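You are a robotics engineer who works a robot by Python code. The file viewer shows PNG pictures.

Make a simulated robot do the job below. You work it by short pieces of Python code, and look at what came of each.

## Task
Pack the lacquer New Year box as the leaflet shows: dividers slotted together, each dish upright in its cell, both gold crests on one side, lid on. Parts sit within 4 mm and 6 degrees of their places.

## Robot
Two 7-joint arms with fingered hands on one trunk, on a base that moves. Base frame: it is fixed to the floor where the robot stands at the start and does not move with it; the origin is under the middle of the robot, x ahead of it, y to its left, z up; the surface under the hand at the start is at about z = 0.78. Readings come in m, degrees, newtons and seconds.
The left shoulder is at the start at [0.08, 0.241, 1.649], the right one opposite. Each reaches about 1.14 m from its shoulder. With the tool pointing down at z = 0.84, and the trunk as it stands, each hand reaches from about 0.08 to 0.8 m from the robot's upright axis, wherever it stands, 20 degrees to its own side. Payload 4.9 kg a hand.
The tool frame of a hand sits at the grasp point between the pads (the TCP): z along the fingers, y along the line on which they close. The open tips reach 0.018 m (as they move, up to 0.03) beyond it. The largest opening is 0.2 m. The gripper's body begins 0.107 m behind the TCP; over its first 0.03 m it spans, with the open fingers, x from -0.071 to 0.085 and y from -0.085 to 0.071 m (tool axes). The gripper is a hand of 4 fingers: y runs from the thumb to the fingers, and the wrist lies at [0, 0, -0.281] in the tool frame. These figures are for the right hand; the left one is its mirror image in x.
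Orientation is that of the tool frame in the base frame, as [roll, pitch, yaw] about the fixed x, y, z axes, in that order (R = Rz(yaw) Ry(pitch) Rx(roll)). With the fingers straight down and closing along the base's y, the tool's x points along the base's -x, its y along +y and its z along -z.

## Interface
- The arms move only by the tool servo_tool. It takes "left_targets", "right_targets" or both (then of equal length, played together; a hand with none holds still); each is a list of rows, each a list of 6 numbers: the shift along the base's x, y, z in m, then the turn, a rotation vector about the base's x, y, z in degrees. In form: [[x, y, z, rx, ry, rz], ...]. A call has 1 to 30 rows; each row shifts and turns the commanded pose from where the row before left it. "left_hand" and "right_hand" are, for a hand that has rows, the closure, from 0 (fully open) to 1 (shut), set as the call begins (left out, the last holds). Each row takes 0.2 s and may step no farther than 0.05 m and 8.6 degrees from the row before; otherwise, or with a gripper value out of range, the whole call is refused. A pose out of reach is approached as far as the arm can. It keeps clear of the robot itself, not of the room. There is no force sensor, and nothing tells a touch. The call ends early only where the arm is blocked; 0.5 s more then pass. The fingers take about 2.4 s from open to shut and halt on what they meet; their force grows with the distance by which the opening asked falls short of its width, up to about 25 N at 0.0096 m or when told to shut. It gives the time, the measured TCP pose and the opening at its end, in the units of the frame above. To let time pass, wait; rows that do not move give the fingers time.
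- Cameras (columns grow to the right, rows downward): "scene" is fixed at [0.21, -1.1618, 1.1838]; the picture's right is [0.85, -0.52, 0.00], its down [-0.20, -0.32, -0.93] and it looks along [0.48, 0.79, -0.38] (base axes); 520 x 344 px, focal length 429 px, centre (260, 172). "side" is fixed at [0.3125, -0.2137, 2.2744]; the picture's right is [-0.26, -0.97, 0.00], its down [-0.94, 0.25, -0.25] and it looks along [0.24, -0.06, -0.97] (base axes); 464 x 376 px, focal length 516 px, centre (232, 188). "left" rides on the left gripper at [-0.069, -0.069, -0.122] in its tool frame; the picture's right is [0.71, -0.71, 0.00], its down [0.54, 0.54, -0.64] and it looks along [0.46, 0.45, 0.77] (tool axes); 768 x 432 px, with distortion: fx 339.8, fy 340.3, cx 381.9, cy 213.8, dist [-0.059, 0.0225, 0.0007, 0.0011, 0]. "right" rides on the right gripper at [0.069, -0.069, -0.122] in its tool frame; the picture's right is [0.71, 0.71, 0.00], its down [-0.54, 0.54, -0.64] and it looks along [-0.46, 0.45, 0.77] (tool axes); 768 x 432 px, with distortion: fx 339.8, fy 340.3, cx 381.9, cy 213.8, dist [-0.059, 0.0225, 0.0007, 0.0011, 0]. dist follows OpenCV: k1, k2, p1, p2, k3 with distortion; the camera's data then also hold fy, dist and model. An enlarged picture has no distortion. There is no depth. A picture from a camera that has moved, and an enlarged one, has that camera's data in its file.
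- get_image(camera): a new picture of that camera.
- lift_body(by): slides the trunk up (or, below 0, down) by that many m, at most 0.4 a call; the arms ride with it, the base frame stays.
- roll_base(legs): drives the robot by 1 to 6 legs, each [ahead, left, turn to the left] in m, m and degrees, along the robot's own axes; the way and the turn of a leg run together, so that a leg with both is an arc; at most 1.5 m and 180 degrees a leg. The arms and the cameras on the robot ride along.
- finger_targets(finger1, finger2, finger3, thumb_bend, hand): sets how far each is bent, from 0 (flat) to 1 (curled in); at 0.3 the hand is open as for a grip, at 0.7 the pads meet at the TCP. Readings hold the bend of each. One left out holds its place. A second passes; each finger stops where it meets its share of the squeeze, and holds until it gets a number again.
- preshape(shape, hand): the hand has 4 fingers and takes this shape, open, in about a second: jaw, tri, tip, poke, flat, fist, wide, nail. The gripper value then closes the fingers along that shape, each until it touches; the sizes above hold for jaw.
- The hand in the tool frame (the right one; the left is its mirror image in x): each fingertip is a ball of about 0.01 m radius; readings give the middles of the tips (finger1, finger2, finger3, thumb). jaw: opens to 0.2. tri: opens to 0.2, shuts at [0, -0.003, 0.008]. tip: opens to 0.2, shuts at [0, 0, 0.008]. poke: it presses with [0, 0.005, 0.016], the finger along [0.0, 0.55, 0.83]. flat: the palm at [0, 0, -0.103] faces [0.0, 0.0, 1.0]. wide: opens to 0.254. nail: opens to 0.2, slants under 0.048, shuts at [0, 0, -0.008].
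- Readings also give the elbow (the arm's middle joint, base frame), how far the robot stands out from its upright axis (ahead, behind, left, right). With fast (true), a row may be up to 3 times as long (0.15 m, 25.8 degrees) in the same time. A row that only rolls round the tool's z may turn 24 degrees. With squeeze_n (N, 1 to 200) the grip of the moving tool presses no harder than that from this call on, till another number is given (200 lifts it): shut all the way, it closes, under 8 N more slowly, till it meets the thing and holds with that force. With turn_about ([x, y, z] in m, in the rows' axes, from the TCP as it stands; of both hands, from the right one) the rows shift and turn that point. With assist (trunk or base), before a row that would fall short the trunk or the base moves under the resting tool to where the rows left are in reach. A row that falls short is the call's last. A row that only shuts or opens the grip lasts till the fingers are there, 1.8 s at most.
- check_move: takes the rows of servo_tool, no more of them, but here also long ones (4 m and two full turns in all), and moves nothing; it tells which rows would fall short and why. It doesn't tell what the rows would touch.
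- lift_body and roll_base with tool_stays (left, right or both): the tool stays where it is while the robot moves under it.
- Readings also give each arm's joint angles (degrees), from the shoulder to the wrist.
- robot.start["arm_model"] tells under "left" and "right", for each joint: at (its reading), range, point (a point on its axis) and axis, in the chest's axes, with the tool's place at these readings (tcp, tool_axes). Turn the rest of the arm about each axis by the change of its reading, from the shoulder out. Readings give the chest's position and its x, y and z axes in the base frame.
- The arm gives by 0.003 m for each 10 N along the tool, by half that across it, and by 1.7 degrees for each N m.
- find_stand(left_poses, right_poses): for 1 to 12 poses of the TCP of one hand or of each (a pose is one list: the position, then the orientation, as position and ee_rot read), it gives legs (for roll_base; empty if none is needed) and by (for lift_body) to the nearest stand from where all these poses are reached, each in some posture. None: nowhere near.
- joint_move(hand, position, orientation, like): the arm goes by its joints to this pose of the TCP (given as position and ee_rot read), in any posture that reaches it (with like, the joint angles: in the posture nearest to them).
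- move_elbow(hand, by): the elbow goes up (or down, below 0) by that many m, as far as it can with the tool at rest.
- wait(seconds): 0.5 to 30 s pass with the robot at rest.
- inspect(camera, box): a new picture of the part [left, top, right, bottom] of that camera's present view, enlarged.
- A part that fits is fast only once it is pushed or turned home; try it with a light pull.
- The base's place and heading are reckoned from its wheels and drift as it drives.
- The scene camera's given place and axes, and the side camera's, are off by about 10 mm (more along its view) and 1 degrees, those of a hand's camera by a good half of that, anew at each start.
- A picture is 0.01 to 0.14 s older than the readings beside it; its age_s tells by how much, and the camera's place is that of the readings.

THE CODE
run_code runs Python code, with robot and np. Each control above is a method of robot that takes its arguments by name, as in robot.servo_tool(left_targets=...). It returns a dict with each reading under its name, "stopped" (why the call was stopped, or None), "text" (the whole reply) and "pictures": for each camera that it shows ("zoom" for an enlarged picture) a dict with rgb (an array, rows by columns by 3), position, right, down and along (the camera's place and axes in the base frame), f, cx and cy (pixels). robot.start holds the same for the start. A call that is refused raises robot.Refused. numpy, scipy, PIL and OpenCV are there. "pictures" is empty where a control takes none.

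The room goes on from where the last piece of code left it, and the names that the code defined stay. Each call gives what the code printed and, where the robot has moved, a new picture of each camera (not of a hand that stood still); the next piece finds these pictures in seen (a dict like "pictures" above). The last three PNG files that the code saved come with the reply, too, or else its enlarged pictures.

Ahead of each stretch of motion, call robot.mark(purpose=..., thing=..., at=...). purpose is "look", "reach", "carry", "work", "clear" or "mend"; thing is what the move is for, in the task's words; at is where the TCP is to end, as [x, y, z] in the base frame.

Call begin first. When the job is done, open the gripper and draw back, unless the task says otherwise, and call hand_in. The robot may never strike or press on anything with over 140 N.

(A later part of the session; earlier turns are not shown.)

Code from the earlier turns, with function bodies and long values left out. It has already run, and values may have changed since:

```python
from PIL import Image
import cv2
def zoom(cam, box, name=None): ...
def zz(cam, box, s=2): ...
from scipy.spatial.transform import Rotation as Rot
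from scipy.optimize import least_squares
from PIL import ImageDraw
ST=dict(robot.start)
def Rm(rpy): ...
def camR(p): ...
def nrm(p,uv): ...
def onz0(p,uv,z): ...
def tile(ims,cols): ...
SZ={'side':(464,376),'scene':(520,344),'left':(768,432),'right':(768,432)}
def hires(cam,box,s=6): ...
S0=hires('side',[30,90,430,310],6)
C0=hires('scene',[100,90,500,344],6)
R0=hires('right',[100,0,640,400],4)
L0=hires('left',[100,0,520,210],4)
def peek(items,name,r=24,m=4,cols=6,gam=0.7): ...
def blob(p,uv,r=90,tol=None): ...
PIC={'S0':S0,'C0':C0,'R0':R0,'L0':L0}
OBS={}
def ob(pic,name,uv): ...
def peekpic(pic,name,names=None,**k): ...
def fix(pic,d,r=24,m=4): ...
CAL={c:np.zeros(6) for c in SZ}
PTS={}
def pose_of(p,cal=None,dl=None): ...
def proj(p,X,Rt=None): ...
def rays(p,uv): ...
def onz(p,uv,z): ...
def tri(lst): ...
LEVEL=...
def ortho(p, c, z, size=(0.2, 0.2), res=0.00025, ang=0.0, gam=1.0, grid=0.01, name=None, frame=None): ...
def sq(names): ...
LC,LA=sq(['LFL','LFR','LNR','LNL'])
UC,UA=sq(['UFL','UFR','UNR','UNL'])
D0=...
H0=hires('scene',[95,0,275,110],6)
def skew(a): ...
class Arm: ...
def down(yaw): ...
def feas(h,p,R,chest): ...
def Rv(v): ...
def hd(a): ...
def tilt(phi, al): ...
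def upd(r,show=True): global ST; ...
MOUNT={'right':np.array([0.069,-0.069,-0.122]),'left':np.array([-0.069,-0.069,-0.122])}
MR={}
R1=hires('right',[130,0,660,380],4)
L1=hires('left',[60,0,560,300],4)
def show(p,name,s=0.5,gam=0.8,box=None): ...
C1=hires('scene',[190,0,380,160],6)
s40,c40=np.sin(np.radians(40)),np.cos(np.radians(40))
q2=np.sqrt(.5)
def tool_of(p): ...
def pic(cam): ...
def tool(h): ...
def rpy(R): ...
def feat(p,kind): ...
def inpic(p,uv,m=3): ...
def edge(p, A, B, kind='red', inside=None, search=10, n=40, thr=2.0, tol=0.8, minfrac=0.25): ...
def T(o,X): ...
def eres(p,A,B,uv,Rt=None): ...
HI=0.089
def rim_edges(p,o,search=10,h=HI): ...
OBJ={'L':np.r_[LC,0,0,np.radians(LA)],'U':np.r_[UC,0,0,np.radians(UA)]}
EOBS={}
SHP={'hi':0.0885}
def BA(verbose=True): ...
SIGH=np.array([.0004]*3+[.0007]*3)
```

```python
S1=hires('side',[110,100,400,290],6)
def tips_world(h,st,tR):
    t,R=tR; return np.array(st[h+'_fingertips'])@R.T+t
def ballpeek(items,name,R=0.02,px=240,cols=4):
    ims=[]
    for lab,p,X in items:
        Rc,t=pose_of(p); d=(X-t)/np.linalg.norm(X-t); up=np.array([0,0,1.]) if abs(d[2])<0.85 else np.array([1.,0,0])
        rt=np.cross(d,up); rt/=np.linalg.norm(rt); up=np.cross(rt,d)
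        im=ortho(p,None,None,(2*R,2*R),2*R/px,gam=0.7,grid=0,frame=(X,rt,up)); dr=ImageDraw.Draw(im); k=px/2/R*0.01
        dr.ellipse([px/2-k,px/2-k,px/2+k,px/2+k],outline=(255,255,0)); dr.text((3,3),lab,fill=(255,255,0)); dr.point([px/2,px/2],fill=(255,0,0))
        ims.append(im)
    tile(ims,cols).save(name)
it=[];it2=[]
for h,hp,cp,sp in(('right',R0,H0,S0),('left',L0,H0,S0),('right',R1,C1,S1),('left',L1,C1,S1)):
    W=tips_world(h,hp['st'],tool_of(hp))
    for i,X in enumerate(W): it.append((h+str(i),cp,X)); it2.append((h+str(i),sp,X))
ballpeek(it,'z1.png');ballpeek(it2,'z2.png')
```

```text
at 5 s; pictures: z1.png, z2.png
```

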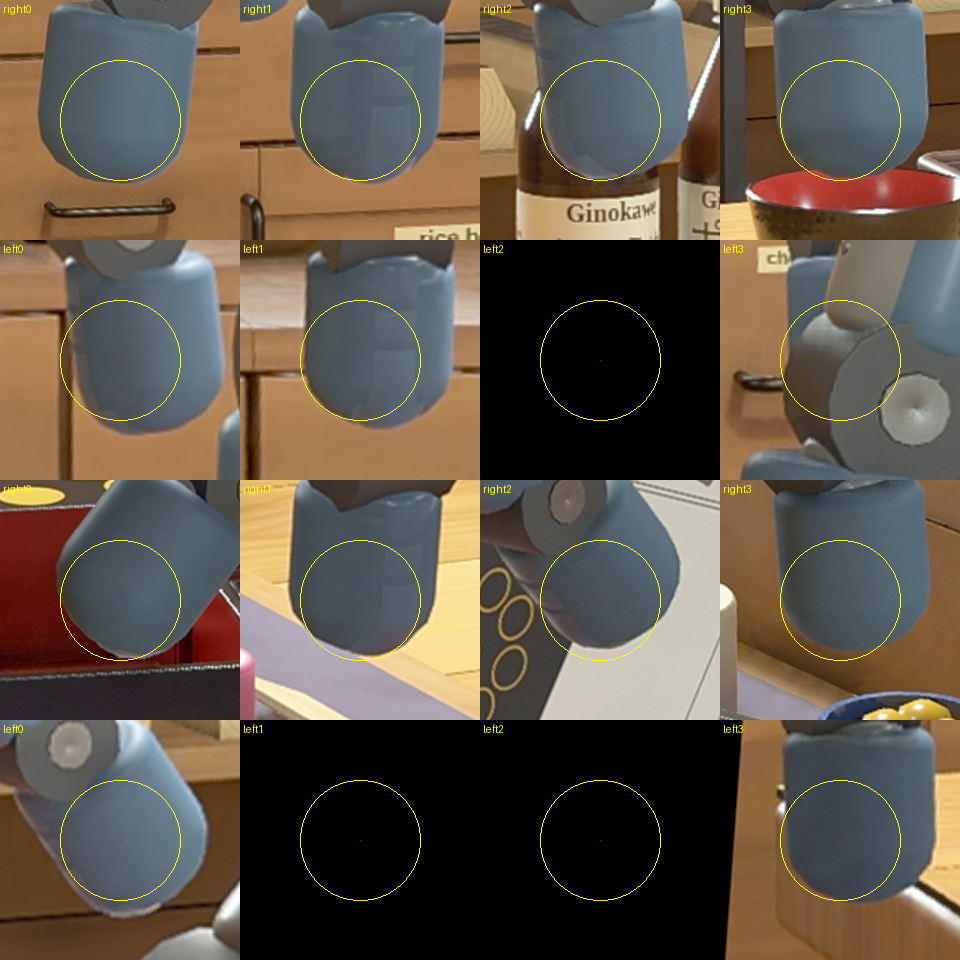

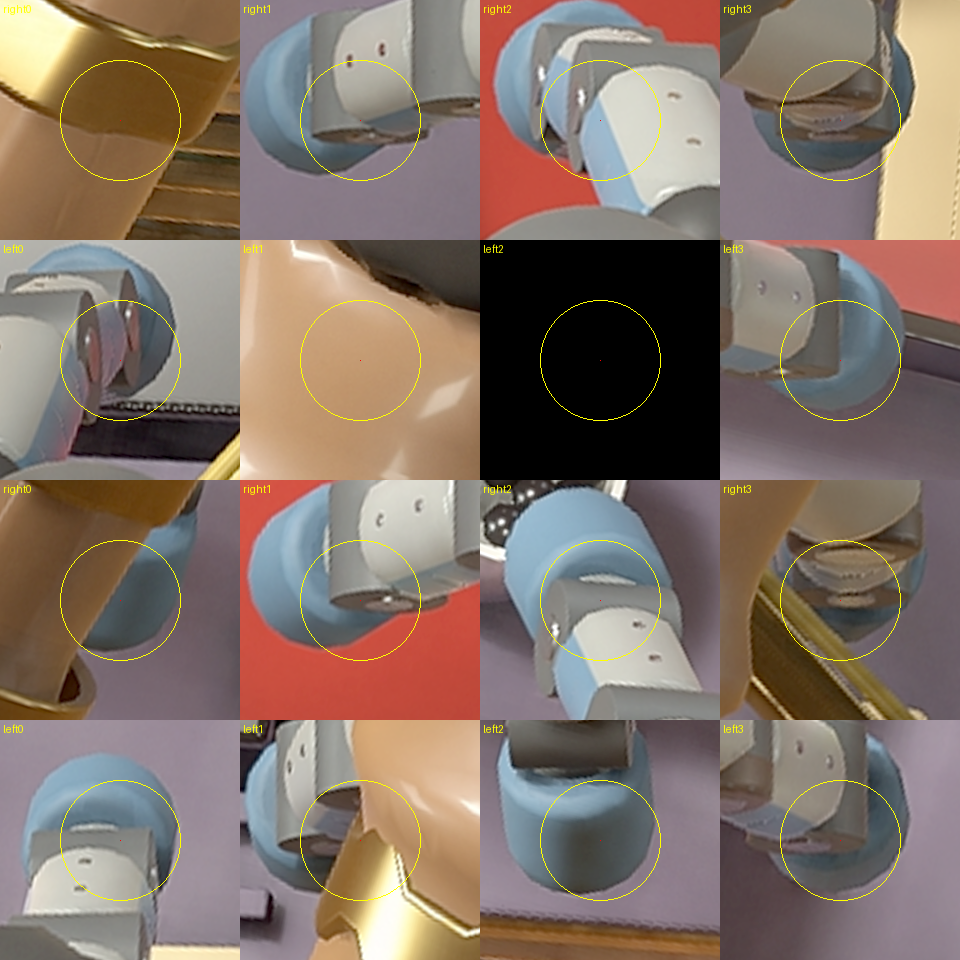

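```python
FIX=[]
def addfix(pn,p,hp,off,sig=0.001):
    PIC[pn]=p; h=hp['cam']; X=tips_world(h,hp['st'],tool_of(hp)).mean(0)
    Rc,t=pose_of(p); d=(X-t)/np.linalg.norm(X-t); up=np.array([0,0,1.]) if abs(d[2])<0.85 else np.array([1.,0,0])
    rt=np.cross(d,up); rt/=np.linalg.norm(rt); up=np.cross(rt,d)
    FIX.append((pn,X,proj(p,X+(off[0]*rt-off[1]*up)/1000)[0],sig*p['f']/np.linalg.norm(X-t)))
addfix('S0',S0,R0,(-5.3,-3.0));addfix('S0',S0,L0,(-2.5,-3.8));addfix('S1',S1,R1,(-4.8,-3.7));addfix('S1',S1,L1,(-3.3,-2.9))
addfix('H0',H0,R0,(1.0,0.3));addfix('H0',H0,L0,(3.5,1.8));addfix('C1',C1,R1,(1.6,-1.0));addfix('C1',C1,L1,(2.8,0.5))
import inspect as _i
src_BA='''
def BA(verbose=True):
    cnt={}
    for _,n in OBS: cnt[n]=cnt.get(n,0)+1
    names=sorted(n for n in cnt if cnt[n]>=2)
    pics=sorted({q for q,_ in OBS}|{q for (q,_),v in EOBS.items() if v}|{a[0] for a in FIX}); hp=[q for q in pics if PIC[q]['cam'] in('left','right')]
    cams=list(SZ); objs=sorted({o for (_,o),v in EOBS.items() if v})
    for n in names:
        if n not in PTS: PTS[n]=tri([(PIC[q],uv) for (q,m),uv in OBS.items() if m==n])
    x0=np.concatenate([CAL[c] for c in cams]+[PIC[q].get('dl',np.zeros(6)) for q in hp]+[PTS[n] for n in names]+[OBJ[o][[0,1,2,5]] for o in objs]+[[SHP['hi']]])
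    byp={q:[n for (r,n) in OBS if r==q and n in names] for q in pics}
    uvs={q:np.array([OBS[(q,n)] for n in byp[q]]) for q in pics}
    ix={q:[names.index(n) for n in byp[q]] for q in pics}
    i0=24+6*len(hp); i1=i0+3*len(names)
    base={q:(camR(PIC[q]),np.array(PIC[q]['position'])) for q in pics}
    EN={k:(np.array([e[0] for e in v]),np.array([e[1] for e in v]),np.array([nrm(PIC[k[0]],e[2]) for e in v])) for k,v in EOBS.items() if v}
    def un(x):
        cal={c:x[6*i:6*i+6] for i,c in enumerate(cams)}
        dl={q:x[24+6*i:30+6*i] for i,q in enumerate(hp)}
        ob_={o:np.r_[x[i1+4*i:i1+4*i+3],0,0,x[i1+4*i+3]] for i,o in enumerate(objs)}
        return cal,dl,x[i0:i1].reshape(-1,3),ob_,x[-1]
    def f(x,rep=False):
        cal,dl,P,ob_,hi=un(x); r=[]; Rt={}
        for q in pics:
            p=PIC[q]; R,t=base[q]; c=cal[p['cam']]; d=dl.get(q,np.zeros(6))
            Rt[q]=(cv2.Rodrigues(d[3:].copy())[0]@R@cv2.Rodrigues(c[3:].copy())[0],t+R@c[:3]+d[:3])
            if byp[q]:
                e=proj(p,P[ix[q]],Rt[q])-uvs[q]; r.append((e/1.0).ravel())
                if rep: print(q,'rms',np.sqrt((e**2).mean()).round(2),[(n,v.round(1)) for n,v in zip(byp[q],e) if np.abs(v).max()>2.5])
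        for (q,o),(A,B,N) in EN.items():
            R,t=Rt[q]; k=hi/HI
            l=np.cross((T(ob_[o],A*k)-t)@R,(T(ob_[o],B*k)-t)@R); l/=np.linalg.norm(l[:,:2],axis=1)[:,None]
            e=((N*l[:,None,:2]).sum(2)+l[:,2:])*PIC[q]['f']; r.append(e.ravel()/1.0)
            if rep: print(q,o,e.ravel().round(1))
        for q,X,uv,sg in FIX:
            e=(proj(PIC[q],X,Rt[q])[0]-uv)/sg; r.append(e)
            if rep: print('fix',q,e.round(1),end=' ')
        for c in cams:
            s=[.007,.007,.012,.012,.012,.012] if c in('side','scene') else [.004,.004,.006,.007,.007,.007]
            r.append(cal[c]/s)
        for q in hp: r.append(dl[q]/PIC[q].get('sigh',SIGH))
        for g in LEVEL:
            z=np.array([P[names.index(n),2] for n in g if n in names])
            if len(z)>1: r.append((z-z.mean())/0.0004)
        return np.concatenate(r)
    s=least_squares(f,x0,x_scale=0.001,loss='soft_l1',f_scale=2.0,max_nfev=25)
    cal,dl,P,ob_,hi=un(s.x); SHP['hi']=hi
    for c in cams: CAL[c]=cal[c].copy()
    for q in hp: PIC[q]['dl']=dl[q].copy()
    for n,X in zip(names,P): PTS[n]=X.copy()
    for o in objs: OBJ[o]=ob_[o].copy()
    sd=np.sqrt(np.diag(np.linalg.inv(s.jac.T@s.jac)))
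    for i,c in enumerate(cams): print(c,(CAL[c][:3]*1000).round(1),np.degrees(CAL[c][3:]).round(2),'sd',(sd[6*i:6*i+3]*1000).round(1),np.degrees(sd[6*i+3:6*i+6]).round(2))
    for q in hp: print(q,(dl[q][:3]*1000).round(1),np.degrees(dl[q][3:]).round(2),end='; ')
    print()
    if verbose: f(s.x,True); print()
    for i,o in enumerate(objs): print(o,OBJ[o][:3],np.degrees(OBJ[o][5]).round(2),'sd',(sd[i1+4*i:i1+4*i+3]*1000).round(1))
    print('hi',hi)
'''
exec(src_BA)
BA()
print({n:PTS[n] for n in('G1','matNR','matFR','matNL','r1','lidc')})
for a,b in [('LFL','LFR'),('LFR','LNR'),('LNR','LNL'),('LNL','LFL'),('UFL','UFR'),('UFL','UNL'),('lidFL','lidFR'),('lidFL','lidNL')]: print(a,b,np.linalg.norm(PTS[a]-PTS[b]).round(4),end='; ')
```

```text
side [ 5.  -7.4 -8. ] [ 0.13 -0.22  0.27] sd [3.  3.1 2.2] [0.13 0.13 0.08]
scene [-15.    6.6  -3.5] [-0.33  0.17  0.9 ] sd [1.5 0.9 1.9] [0.04 0.08 0.05]
left [ 9.5  1.1 -5.8] [ 0.03 -0.23 -0.83] sd [1.  0.8 0.7] [0.11 0.12 0.1 ]
right [-0.6 -0.5  3.3] [-0.57  0.23 -0.37] sd [0.9 0.8 0.9] [0.07 0.08 0.08]
L0 [0.3 0.3 0.5] [ 0.04  0.01 -0.16]; L1 [-0.1 -0.1 -0.3] [-0.01 -0.01  0.01]; R0 [-1.   0.6 -0.1] [-0.01  0.03 -0.05]; R1 [ 0.  -0.   0.1] [ 0.01 -0.02  0.01]; 
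C0 rms 0.63 [('LFL', array([ 3.5, -1.1]))]
L0 rms 0.49 []
L1 rms 0.53 []
R0 rms 0.55 []
R1 rms 0.23 []
S0 rms 0.48 []
S0 L [-0.2 -0.   0.1 -0.1 -0.2  0.1  0.   0.5]
S0 U [-0.2 -0.5  0.1 -0.2 -0.2  0.2]
C0 L [ 0.4  0.4 -0.4  0.5  0.2  0.8  0.   0.7]
C0 U [ 0.   0.   0.8 -0.6 -0.1  0.2  0.3  0.3]
R0 L [-0.7 -0.4 -0.  -0.1  0.   0.2 -0.5  0.4]
R0 U [-0.2 -0.4 -0.3 -0.4 -0.   0.2]
R1 U [ 0.2 -0.  -0.2  0.2 -0.   0.1 -0.3 -0. ]
L1 L [ 0.1  0.3  0.3 -0.3 -0.3  0.3  0.4 -0.5]
fix S0 [ 0.7 -0.7] fix S0 [-0.2  0.3] fix S1 [0.2 0.3] fix S1 [-0.1 -0.4] fix H0 [1.  0.3] fix H0 [-0.2 -0.8] fix C1 [-1.2  0.8] fix C1 [-0.3  0. ] 
L [ 0.6145 -0.1032  0.8457] -13.97 sd [0.6 0.7 0.7]
U [ 0.674  -0.5338  0.8517] 10.47 sd [0.7 0.8 0.7]
hi 0.08810525221820205
{'G1': array([ 0.4813, -0.4146,  0.8241]), 'matNR': array([ 0.3969, -0.7845,  0.7876]), 'matFR': array([ 0.8535, -0.8243,  0.7875]), 'matNL': array([0.4863, 0.251 , 0.7876]), 'r1': array([0.4983, 0.0391, 0.7949]), 'lidc': array([0.7421, 0.1118, 0.8094])}
LFL LFR 0.1858; LFR LNR 0.1854; LNR LNL 0.1854; LNL LFL 0.1855; UFL UFR 0.1856; UFL UNL 0.1857; lidFL lidFR 0.1848; lidFL lidNL 0.1848;
at 5 s; pictures: none, as the robot has not moved
```

```python
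ZM=0.7876
DV=dict(L=0.176,W=0.030,t=0.003,s=0.0297,g=0.004)
def div_outline(ns,D=None):
    D=D or DV; l,w,g=D['L']/2,D['W']/2,D['g']/2; sl=[-D['s'],D['s']] if ns==2 else [0.]; m=0.003
    E=[((-l+m,-w),(l-m,-w),(0,-1)),((l,-w+m),(l,w-m),(1,0)),((-l,-w+m),(-l,w-m),(-1,0))]
    xs=[-l]+[v for s in sl for v in(s-g,s+g)]+[l]
    for i in range(0,len(xs),2): E.append(((xs[i]+m,w),(xs[i+1]-m,w),(0,1)))
    for s in sl: E+= [((s-g,0.0015),(s-g,w-m),(1,0)),((s+g,0.0015),(s+g,w-m),(-1,0))]
    return E
def div_seg(o,p,ns,k,mode,D=None):
    D=D or DV; a,b,n=div_outline(ns,D)[k]; z=mode*D['t']/2
    return np.r_[a,z],np.r_[b,z]
def div_edges(p,o,ns,search=6,both=False,kind='yel',thr=2.0,skip=()):
    R=Rot.from_rotvec(o[3:6]).as_matrix(); c=(pose_of(p)[1]-o[:3])@R; sg=np.sign(c[2]); out=[]
    for k,(a,b,n) in enumerate(div_outline(ns)):
        if k in skip: continue
        vis=(c[:2]-np.array(a))@np.array(n)>0
        if vis and not both: continue
        mode=sg if not vis or both=='face' else -sg
        A,B=div_seg(o,p,ns,k,mode); ins=(A+B)/2-np.r_[n,0]*0.002
        L=np.linalg.norm(proj(p,T(o,A))-proj(p,T(o,B)))
        uv=edge(p,T(o,A)[0],T(o,B)[0],kind,T(o,ins)[0],search,n=int(np.clip(L/4,8,60)),thr=thr,minfrac=0.2)
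        if uv is not None: out.append((p,k,mode,uv))
    return out
def draw_div(p,o,ns,meas=(),pad=40,s=None,gam=0.8,W=1100):
    P=np.array([[x,y,0] for x in(-.09,.09) for y in(-.016,.016)]); uv=proj(p,T(o,P)); H_,W_=p['rgb'].shape[:2]
    x0,y0=np.maximum(uv.min(0)-pad,0).astype(int); x1,y1=np.minimum(uv.max(0)+pad,[W_,H_]).astype(int)
    s=s or min(3,W/max(x1-x0,y1-y0))
    im=Image.fromarray((255*(p['rgb'][y0:y1,x0:x1]/255.)**gam).astype(np.uint8)).resize((int((x1-x0)*s),int((y1-y0)*s)),Image.BICUBIC); d=ImageDraw.Draw(im)
    for k in range(len(div_outline(ns))):
        for mode,col in((1,(255,0,0)),(-1,(0,120,255))):
            A,B=div_seg(o,p,ns,k,mode); q=(proj(p,T(o,[A,B]))-[x0,y0])*s; d.line(q.ravel().tolist(),fill=col)
    for pp,k,mode,uv in meas:
        if pp is p:
            for u,v in (uv-[x0,y0])*s: d.ellipse([u-3,v-3,u+3,v+3],outline=(0,255,0))
    return im
def mkpose(P,R): return np.r_[P,Rot.from_matrix(R).as_rotvec()]
def RofO(o): return Rot.from_rotvec(o[3:6]).as_matrix()
def pert(o,d): return mkpose(o[:3]+RofO(o)@d[:3],RofO(o)@Rot.from_rotvec(d[3:]).as_matrix())
def fit_div(o,ns,meas,sig=(.01,.01,.01,.3,.3,.3),o0=None):
    o0=o if o0 is None else o0
    def f(d,pr=True):
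        oo=pert(o0,d); r=[]
        for p,k,mode,uv in meas:
            A,B=div_seg(oo,p,ns,k,mode); r.append(eres(p,T(oo,A)[0],T(oo,B)[0],uv)/p.get('sig',1.))
        return np.concatenate(r+[d/np.array(sig)]) if pr else r
    s=least_squares(f,np.zeros(6),x_scale=[.001]*3+[.01]*3,loss='soft_l1',f_scale=1.0)
    sd=np.sqrt(np.diag(np.linalg.inv(s.jac.T@s.jac)))
    return pert(o0,s.x),f(s.x,False),sd
def flat(c,slot_hd,z=None): 
    y=hd(slot_hd); z_=np.array([0,0,1.]); return mkpose([c[0],c[1],z or ZM+0.0015],np.c_[np.cross(y,z_),y,z_])
DIV={}; NS=dict(a=2,b=2,c=2,d=2,e=1,f=1)
for k,sh in dict(a=75.5,b=85.3,c=85.3).items():
    c=onz(S0,np.array(D0[k])*2,ZM+.003).mean(0); DIV[k]=flat(c,sh)
DIV['f']=flat(onz(C0,np.array([(254,370),(295,356),(454,473),(411,490)])*2,ZM+.003).mean(0),185.5)
MEAS={}
for k in 'abcf':
    o=DIV[k]
    for se in(8,4):
        m=[e for p in(S0,C0,R1,S1) for e in div_edges(p,o,NS[k],se*(2 if p is R1 else 1),both='face')]
        o,r,sd=fit_div(o,NS[k],m,(.01,.01,.001,.001,.001,.1),DIV[k])
    DIV[k]=o; MEAS[k]=m; print(k,o[:3],np.degrees(o[3:]))
    print([(e[0]['cam'],e[1],v.round(1).tolist()) for e,v in zip(m,r)])
draw_div(S0,DIV['c'],2,MEAS['c']).save('z1.png');draw_div(C0,DIV['c'],2,MEAS['c']).save('z2.png');draw_div(R1,DIV['b'],2,MEAS['b']).save('z3.png')
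```

```text
a [ 0.7375 -0.7474  0.7897] [  0.0045   0.034  -14.7887]
[('side', 0, [0.8, 0.8]), ('side', 1, [-1.6, -1.6]), ('side', 2, [0.4, 0.3]), ('side', 3, [0.1, -0.1]), ('side', 4, [-0.0, -0.1]), ('side', 5, [-0.5, -0.0]), ('side', 6, [-0.4, -0.5]), ('side', 7, [0.6, 0.5]), ('side', 8, [-1.9, -2.0]), ('side', 9, [-0.6, -0.5]), ('scene', 0, [0.7, 0.4]), ('scene', 1, [0.1, 0.2]), ('scene', 2, [1.4, 1.2]), ('scene', 3, [0.5, 0.3]), ('scene', 4, [0.2, 0.1]), ('scene', 5, [0.1, -0.1]), ('scene', 6, [0.4, 0.6]), ('scene', 7, [2.2, 2.2]), ('scene', 8, [-0.8, -0.7]), ('scene', 9, [0.7, 0.7]), ('right', 3, [-0.3, -0.1]), ('right', 4, [-0.3, -0.0]), ('right', 6, [-1.9, -1.9]), ('right', 7, [0.9, 0.9]), ('side', 1, [-1.7, -1.6]), ('side', 5, [-0.6, 0.1])]
b [ 0.5967 -0.6736  0.7898] [ 0.0022  0.0488 -5.4195]
[('side', 0, [0.5, 0.7]), ('side', 1, [-0.9, -0.9]), ('side', 2, [1.3, 1.2]), ('side', 3, [-0.7, -0.3]), ('side', 4, [0.3, -0.1]), ('side', 5, [0.3, 0.3]), ('side', 6, [0.4, 0.3]), ('side', 7, [1.4, 1.4]), ('side', 8, [-1.0, -1.3]), ('side', 9, [-0.2, 0.0]), ('scene', 0, [0.6, 0.5]), ('scene', 1, [0.2, 0.6]), ('scene', 2, [2.4, 2.2]), ('scene', 3, [0.5, 0.5]), ('scene', 4, [0.4, 0.3]), ('scene', 5, [0.2, 0.2]), ('scene', 6, [1.1, 1.0]), ('scene', 7, [2.8, 2.7]), ('scene', 8, [-0.4, -0.3]), ('scene', 9, [1.2, 1.1]), ('right', 0, [0.1, 0.3]), ('right', 1, [-2.3, -2.1]), ('right', 4, [-0.7, -0.7]), ('right', 5, [-0.6, -0.2]), ('right', 8, [-3.7, -3.7]), ('right', 9, [-0.1, -0.1]), ('side', 2, [-3.3, -0.3])]
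c [ 0.5321 -0.7703  0.7896] [-0.0002  0.0432 -5.0115]
[('side', 0, [0.6, 0.8]), ('side', 1, [-1.2, -1.3]), ('side', 2, [0.8, 0.8]), ('side', 3, [0.4, -0.7]), ('side', 4, [-0.7, -0.2]), ('side', 5, [-0.4, 0.1]), ('side', 6, [-0.1, -0.3]), ('side', 7, [0.9, 1.0]), ('side', 8, [-1.5, -1.7]), ('side', 9, [-0.5, -0.4]), ('scene', 0, [0.2, 0.1]), ('scene', 1, [-0.5, -0.4]), ('scene', 2, [1.4, 1.2]), ('scene', 3, [0.1, 0.1]), ('scene', 4, [0.0, -0.1]), ('scene', 5, [-0.1, -0.2]), ('scene', 6, [0.0, -0.4]), ('scene', 7, [2.4, 2.3]), ('scene', 8, [-1.5, -1.8]), ('scene', 9, [0.7, 0.4]), ('side', 0, [0.7, 0.9]), ('side', 3, [0.4, -1.0]), ('side', 4, [-1.0, -0.3]), ('side', 5, [-0.5, 0.4]), ('side', 6, [-0.2, -0.2]), ('side', 7, [0.9, 1.1]), ('side', 8, [-1.6, -1.7]), ('side', 9, [-0.5, -0.4])]
f [ 0.4744 -0.5465  0.79  ] [-0.0369  0.0326 95.3662]
[('side', 3, [0.5, 0.1]), ('scene', 0, [-0.5, -0.9]), ('scene', 1, [0.4, 0.2]), ('scene', 2, [2.0, 1.8]), ('scene', 3, [-0.8, -1.0]), ('scene', 4, [-1.1, -1.2]), ('scene', 5, [0.3, 0.3]), ('scene', 6, [1.4, 1.4]), ('right', 0, [2.1, 0.6]), ('right', 1, [-0.7, -0.9]), ('right', 4, [0.4, -0.2]), ('side', 0, [0.4, -0.1]), ('side', 1, [-1.6, -1.7]), ('side', 4, [0.0, -0.3]), ('side', 5, [-1.5, 0.7]), ('side', 6, [-0.1, -0.0])]
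at 5 s; pictures: z1.png, z2.png, z3.png
```

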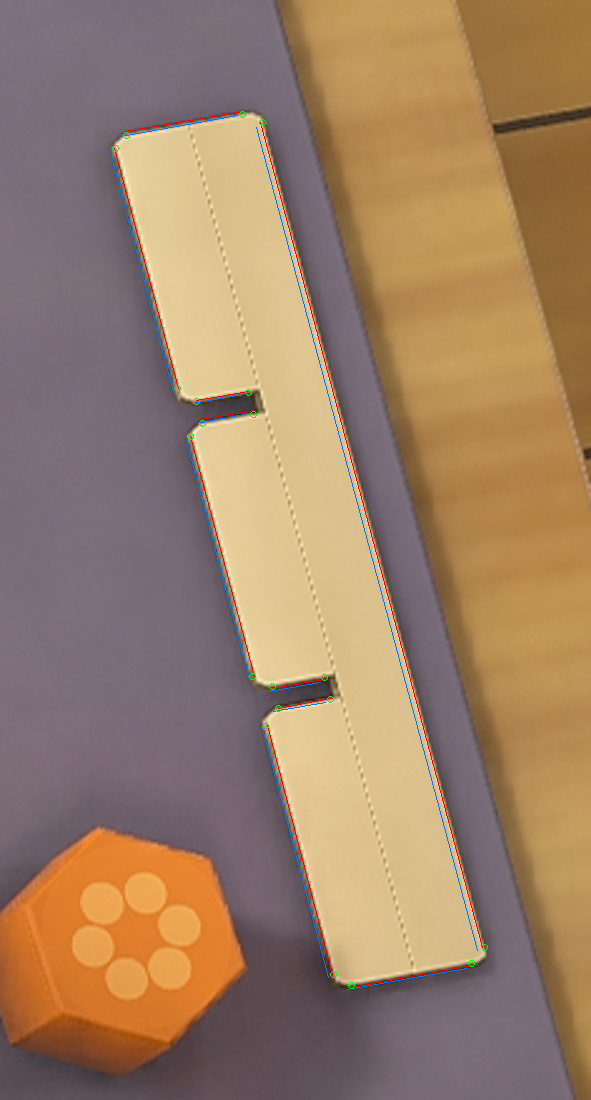

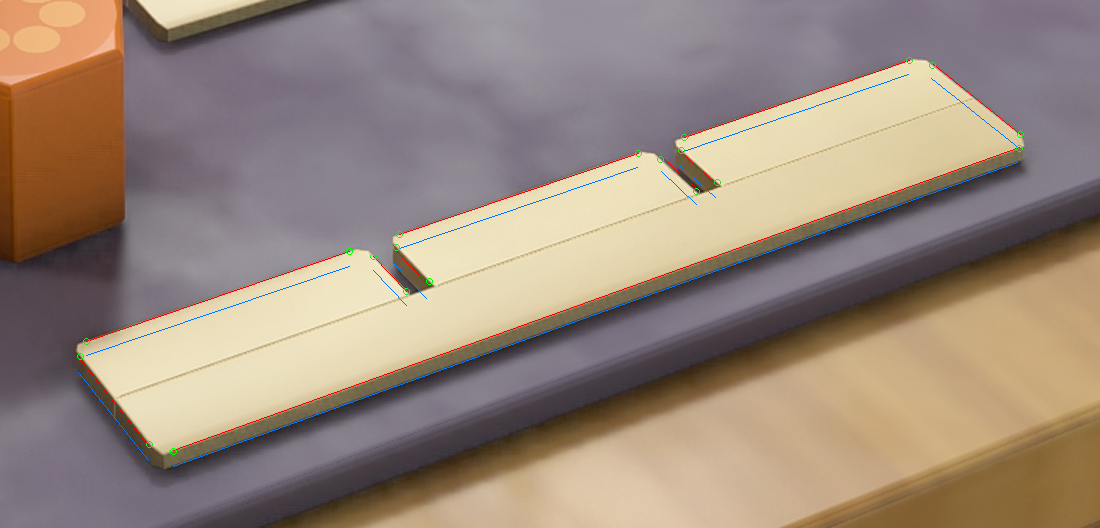

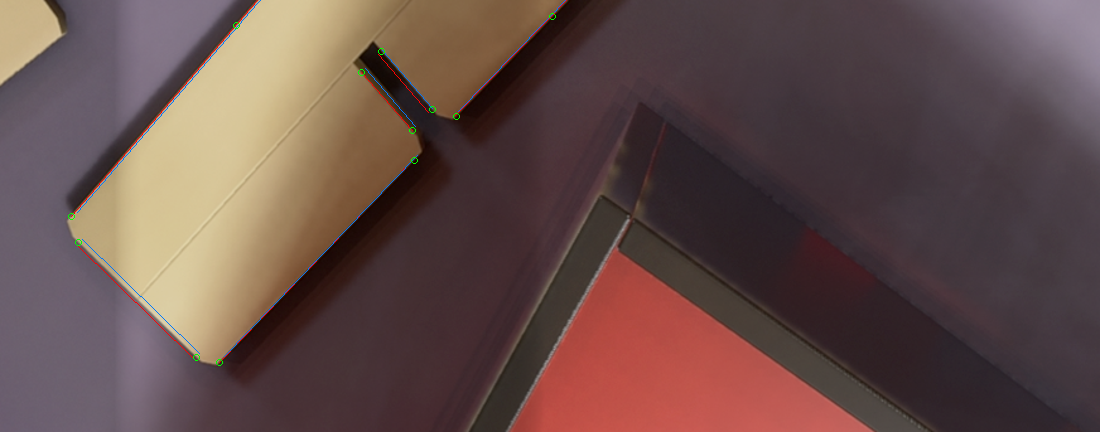

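```python
def fshape(x):
    D=dict(DV,L=x[0],W=x[1],s=x[2],g=x[3]); r=[]
    for i,k in enumerate('abc'):
        o=pert(DIV[k],np.r_[x[4+4*i:7+4*i],0,0,x[7+4*i]])
        for p,kk,mode,uv in MEAS[k]:
            A,B=div_seg(o,p,2,kk,mode,D); r.append(eres(p,T(o,A)[0],T(o,B)[0],uv))
    return np.concatenate(r)
s=least_squares(fshape,np.r_[.176,.03,.03,.004,np.zeros(12)],x_scale=0.001,loss='soft_l1'); print(s.x,np.std(s.fun))
DV.update(L=s.x[0],W=s.x[1],s=s.x[2],g=s.x[3])
for i,k in enumerate('abc'): DIV[k]=pert(DIV[k],np.r_[s.x[4+4*i:7+4*i],0,0,s.x[7+4*i]])
RL=RofO(OBJ['L']); ez=np.array([0,0,1.])
ims=[]
for xx in(-0.088,-0.084):
    ims.append(ortho(L1,None,None,(0.1,0.07),0.0001,gam=0.5,grid=0.005,frame=(T(OBJ['L'],[xx,0,-0.03])[0],RL[:,1],ez)))
tile(ims,1).save('z1.png')
RU=RofO(OBJ['U'])
ims=[]
for p in(C0,R1):
  for yy in(0.088,0.084):
    ims.append(ortho(p,None,None,(0.04,0.07),0.0001,gam=0.5,grid=0.005,frame=(T(OBJ['U'],[0,yy,-0.03])[0],RU[:,0],ez)))
tile(ims,4).save('z2.png')
```

```text
[ 0.1751  0.0302  0.0294  0.0047 -0.0003 -0.0001  0.0001 -0.      0.0001 -0.0001  0.0001  0.0007 -0.0001 -0.0001  0.0001  0.    ] 0.6407748957194426
at 5 s; pictures: z1.png, z2.png
```

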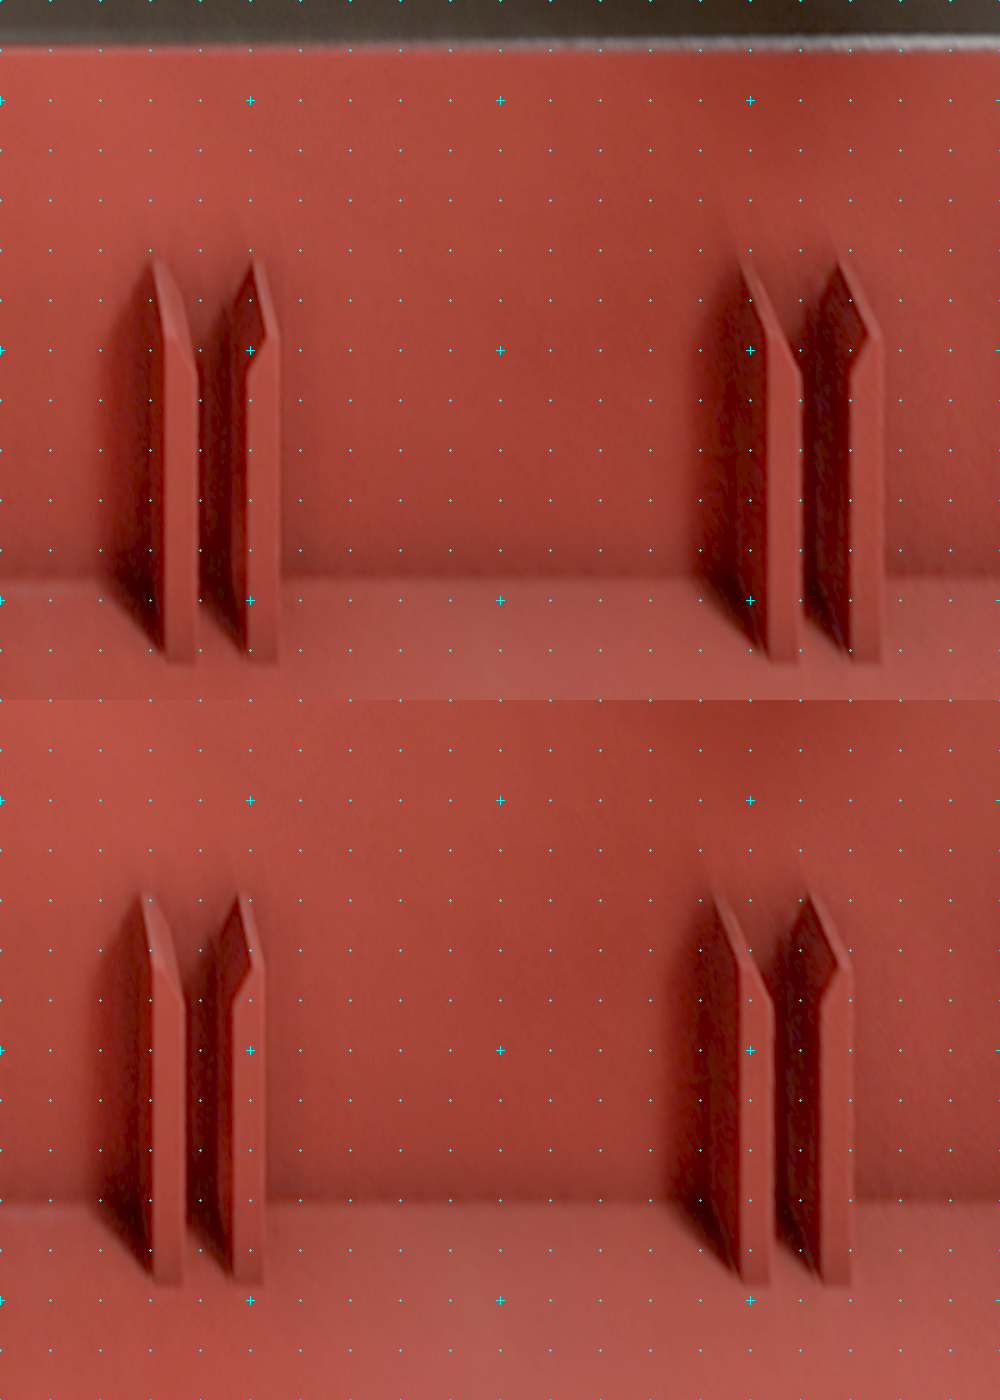

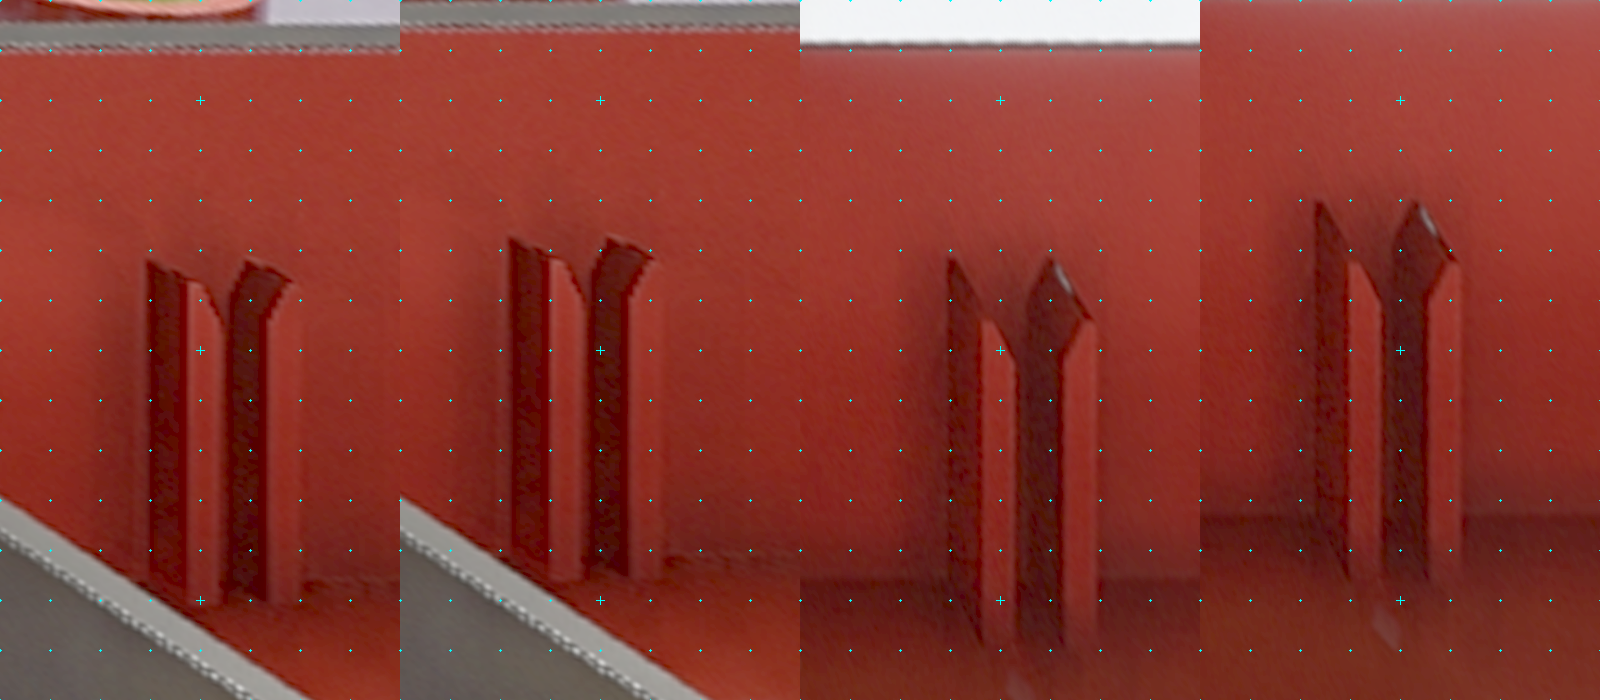

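```python
DV.update(L=0.1751,W=0.0301,s=0.02935,g=0.0047,t=0.0032)
def corner_fit(o,obs):
    def f(d):
        oo=pert(o,d); return np.concatenate([(proj(p,T(oo,X))[0]-uv) for p,X,uv in obs]+[d/np.array([.02,.02,.02,1,1,1])])
    s=least_squares(f,np.zeros(6),x_scale=[.001]*3+[.01]*3); return pert(o,s.x),s.fun[:-6]
l,w,tt=DV['L']/2,DV['W']/2,DV['t']/2
o=flat(onz(S0,np.array(D0['d'])*2,ZM+.008).mean(0),177,ZM+0.007)
for se in(8,5,4):
    m=[e for p in(S0,C0,R0,L1) for e in div_edges(p,o,2,se*(3 if p is L1 else 1),both='face')]
    o,r,sd=fit_div(o,2,m)
print('d',o[:3],RofO(o).T,sd); print([(e[0]['cam'],e[1],v.round(1).tolist()) for e,v in zip(m,r)]); DIV['d']=o; MEAS['d']=m
c=onz(S0,np.array(D0['e'])*2,ZM+.008).mean(0)
o=flat(c,-5,ZM+0.007); o=pert(o,np.r_[0,0,0,np.radians(-28),0,0])
for se in(8,5,4):
    m=[e for p in(S0,C0,R0) for e in div_edges(p,o,1,se,both='face')]
    o,r,sd=fit_div(o,1,m)
print('e',o[:3],RofO(o).T,sd); print([(e[0]['cam'],e[1],v.round(1).tolist()) for e,v in zip(m,r)]); DIV['e']=o; MEAS['e']=m
tile([draw_div(p,DIV['d'],2,MEAS['d'],W=600) for p in(S0,C0,R0,L1)],2).save('z1.png')
tile([draw_div(p,DIV['e'],1,MEAS['e'],W=700) for p in(S0,C0,R0)],2).save('z2.png')
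```

```text
d [ 0.7555 -0.0901  0.7975] [[ 0.0443  0.999   0.0012]
 [-0.999   0.0443 -0.0017]
 [-0.0017 -0.0011  1.    ]] [0.0001 0.0001 0.0002 0.0095 0.0019 0.0017]
[('side', 0, [0.2, 0.0]), ('side', 1, [-0.7, -0.7]), ('side', 2, [0.4, 0.2]), ('side', 3, [0.1, 0.2]), ('side', 4, [0.0, 0.2]), ('side', 5, [0.1, 0.1]), ('side', 6, [0.2, 0.3]), ('side', 7, [-0.1, -0.2]), ('side', 8, [-0.1, -0.1]), ('side', 9, [-0.5, -0.5]), ('scene', 0, [-0.2, -0.4]), ('scene', 2, [-0.1, -0.0]), ('scene', 3, [-0.5, -0.5]), ('scene', 6, [0.1, 0.1]), ('scene', 7, [-0.3, -0.3]), ('right', 0, [0.1, 0.1]), ('right', 1, [-0.1, 0.1]), ('right', 2, [0.3, 0.5]), ('right', 3, [-0.0, -0.1]), ('right', 4, [-0.2, 0.5]), ('right', 6, [0.4, 0.1]), ('right', 7, [0.0, 0.1]), ('right', 8, [0.1, 0.2]), ('right', 9, [-0.3, -0.1]), ('left', 1, [0.2, 0.1]), ('left', 5, [0.1, -0.2])]
e [ 0.8643 -0.062   0.7972] [[-0.0992 -0.9951  0.0053]
 [ 0.9156 -0.0933 -0.3912]
 [ 0.3898 -0.0339  0.9203]] [0.0002 0.0004 0.0002 0.0101 0.0024 0.0068]
[('side', 0, [2.4, 2.4]), ('side', 1, [-0.7, -0.5]), ('side', 2, [0.6, 0.7]), ('side', 3, [-0.7, -0.7]), ('side', 4, [-0.7, -0.6]), ('side', 5, [0.4, 0.0]), ('side', 6, [-0.1, -0.2]), ('scene', 0, [0.7, 0.1]), ('scene', 1, [0.1, 0.9]), ('scene', 2, [-1.6, 0.7]), ('scene', 3, [0.3, -0.0]), ('scene', 4, [0.6, -0.0]), ('scene', 5, [-0.5, 1.0]), ('scene', 6, [-3.1, -2.3]), ('right', 0, [-0.4, -0.1]), ('right', 2, [-0.2, 0.2]), ('right', 3, [0.1, 0.1]), ('right', 4, [0.3, -0.0]), ('right', 5, [-0.5, 0.6]), ('right', 6, [-0.3, 0.1])]
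at 5 s; pictures: z1.png, z2.png
```

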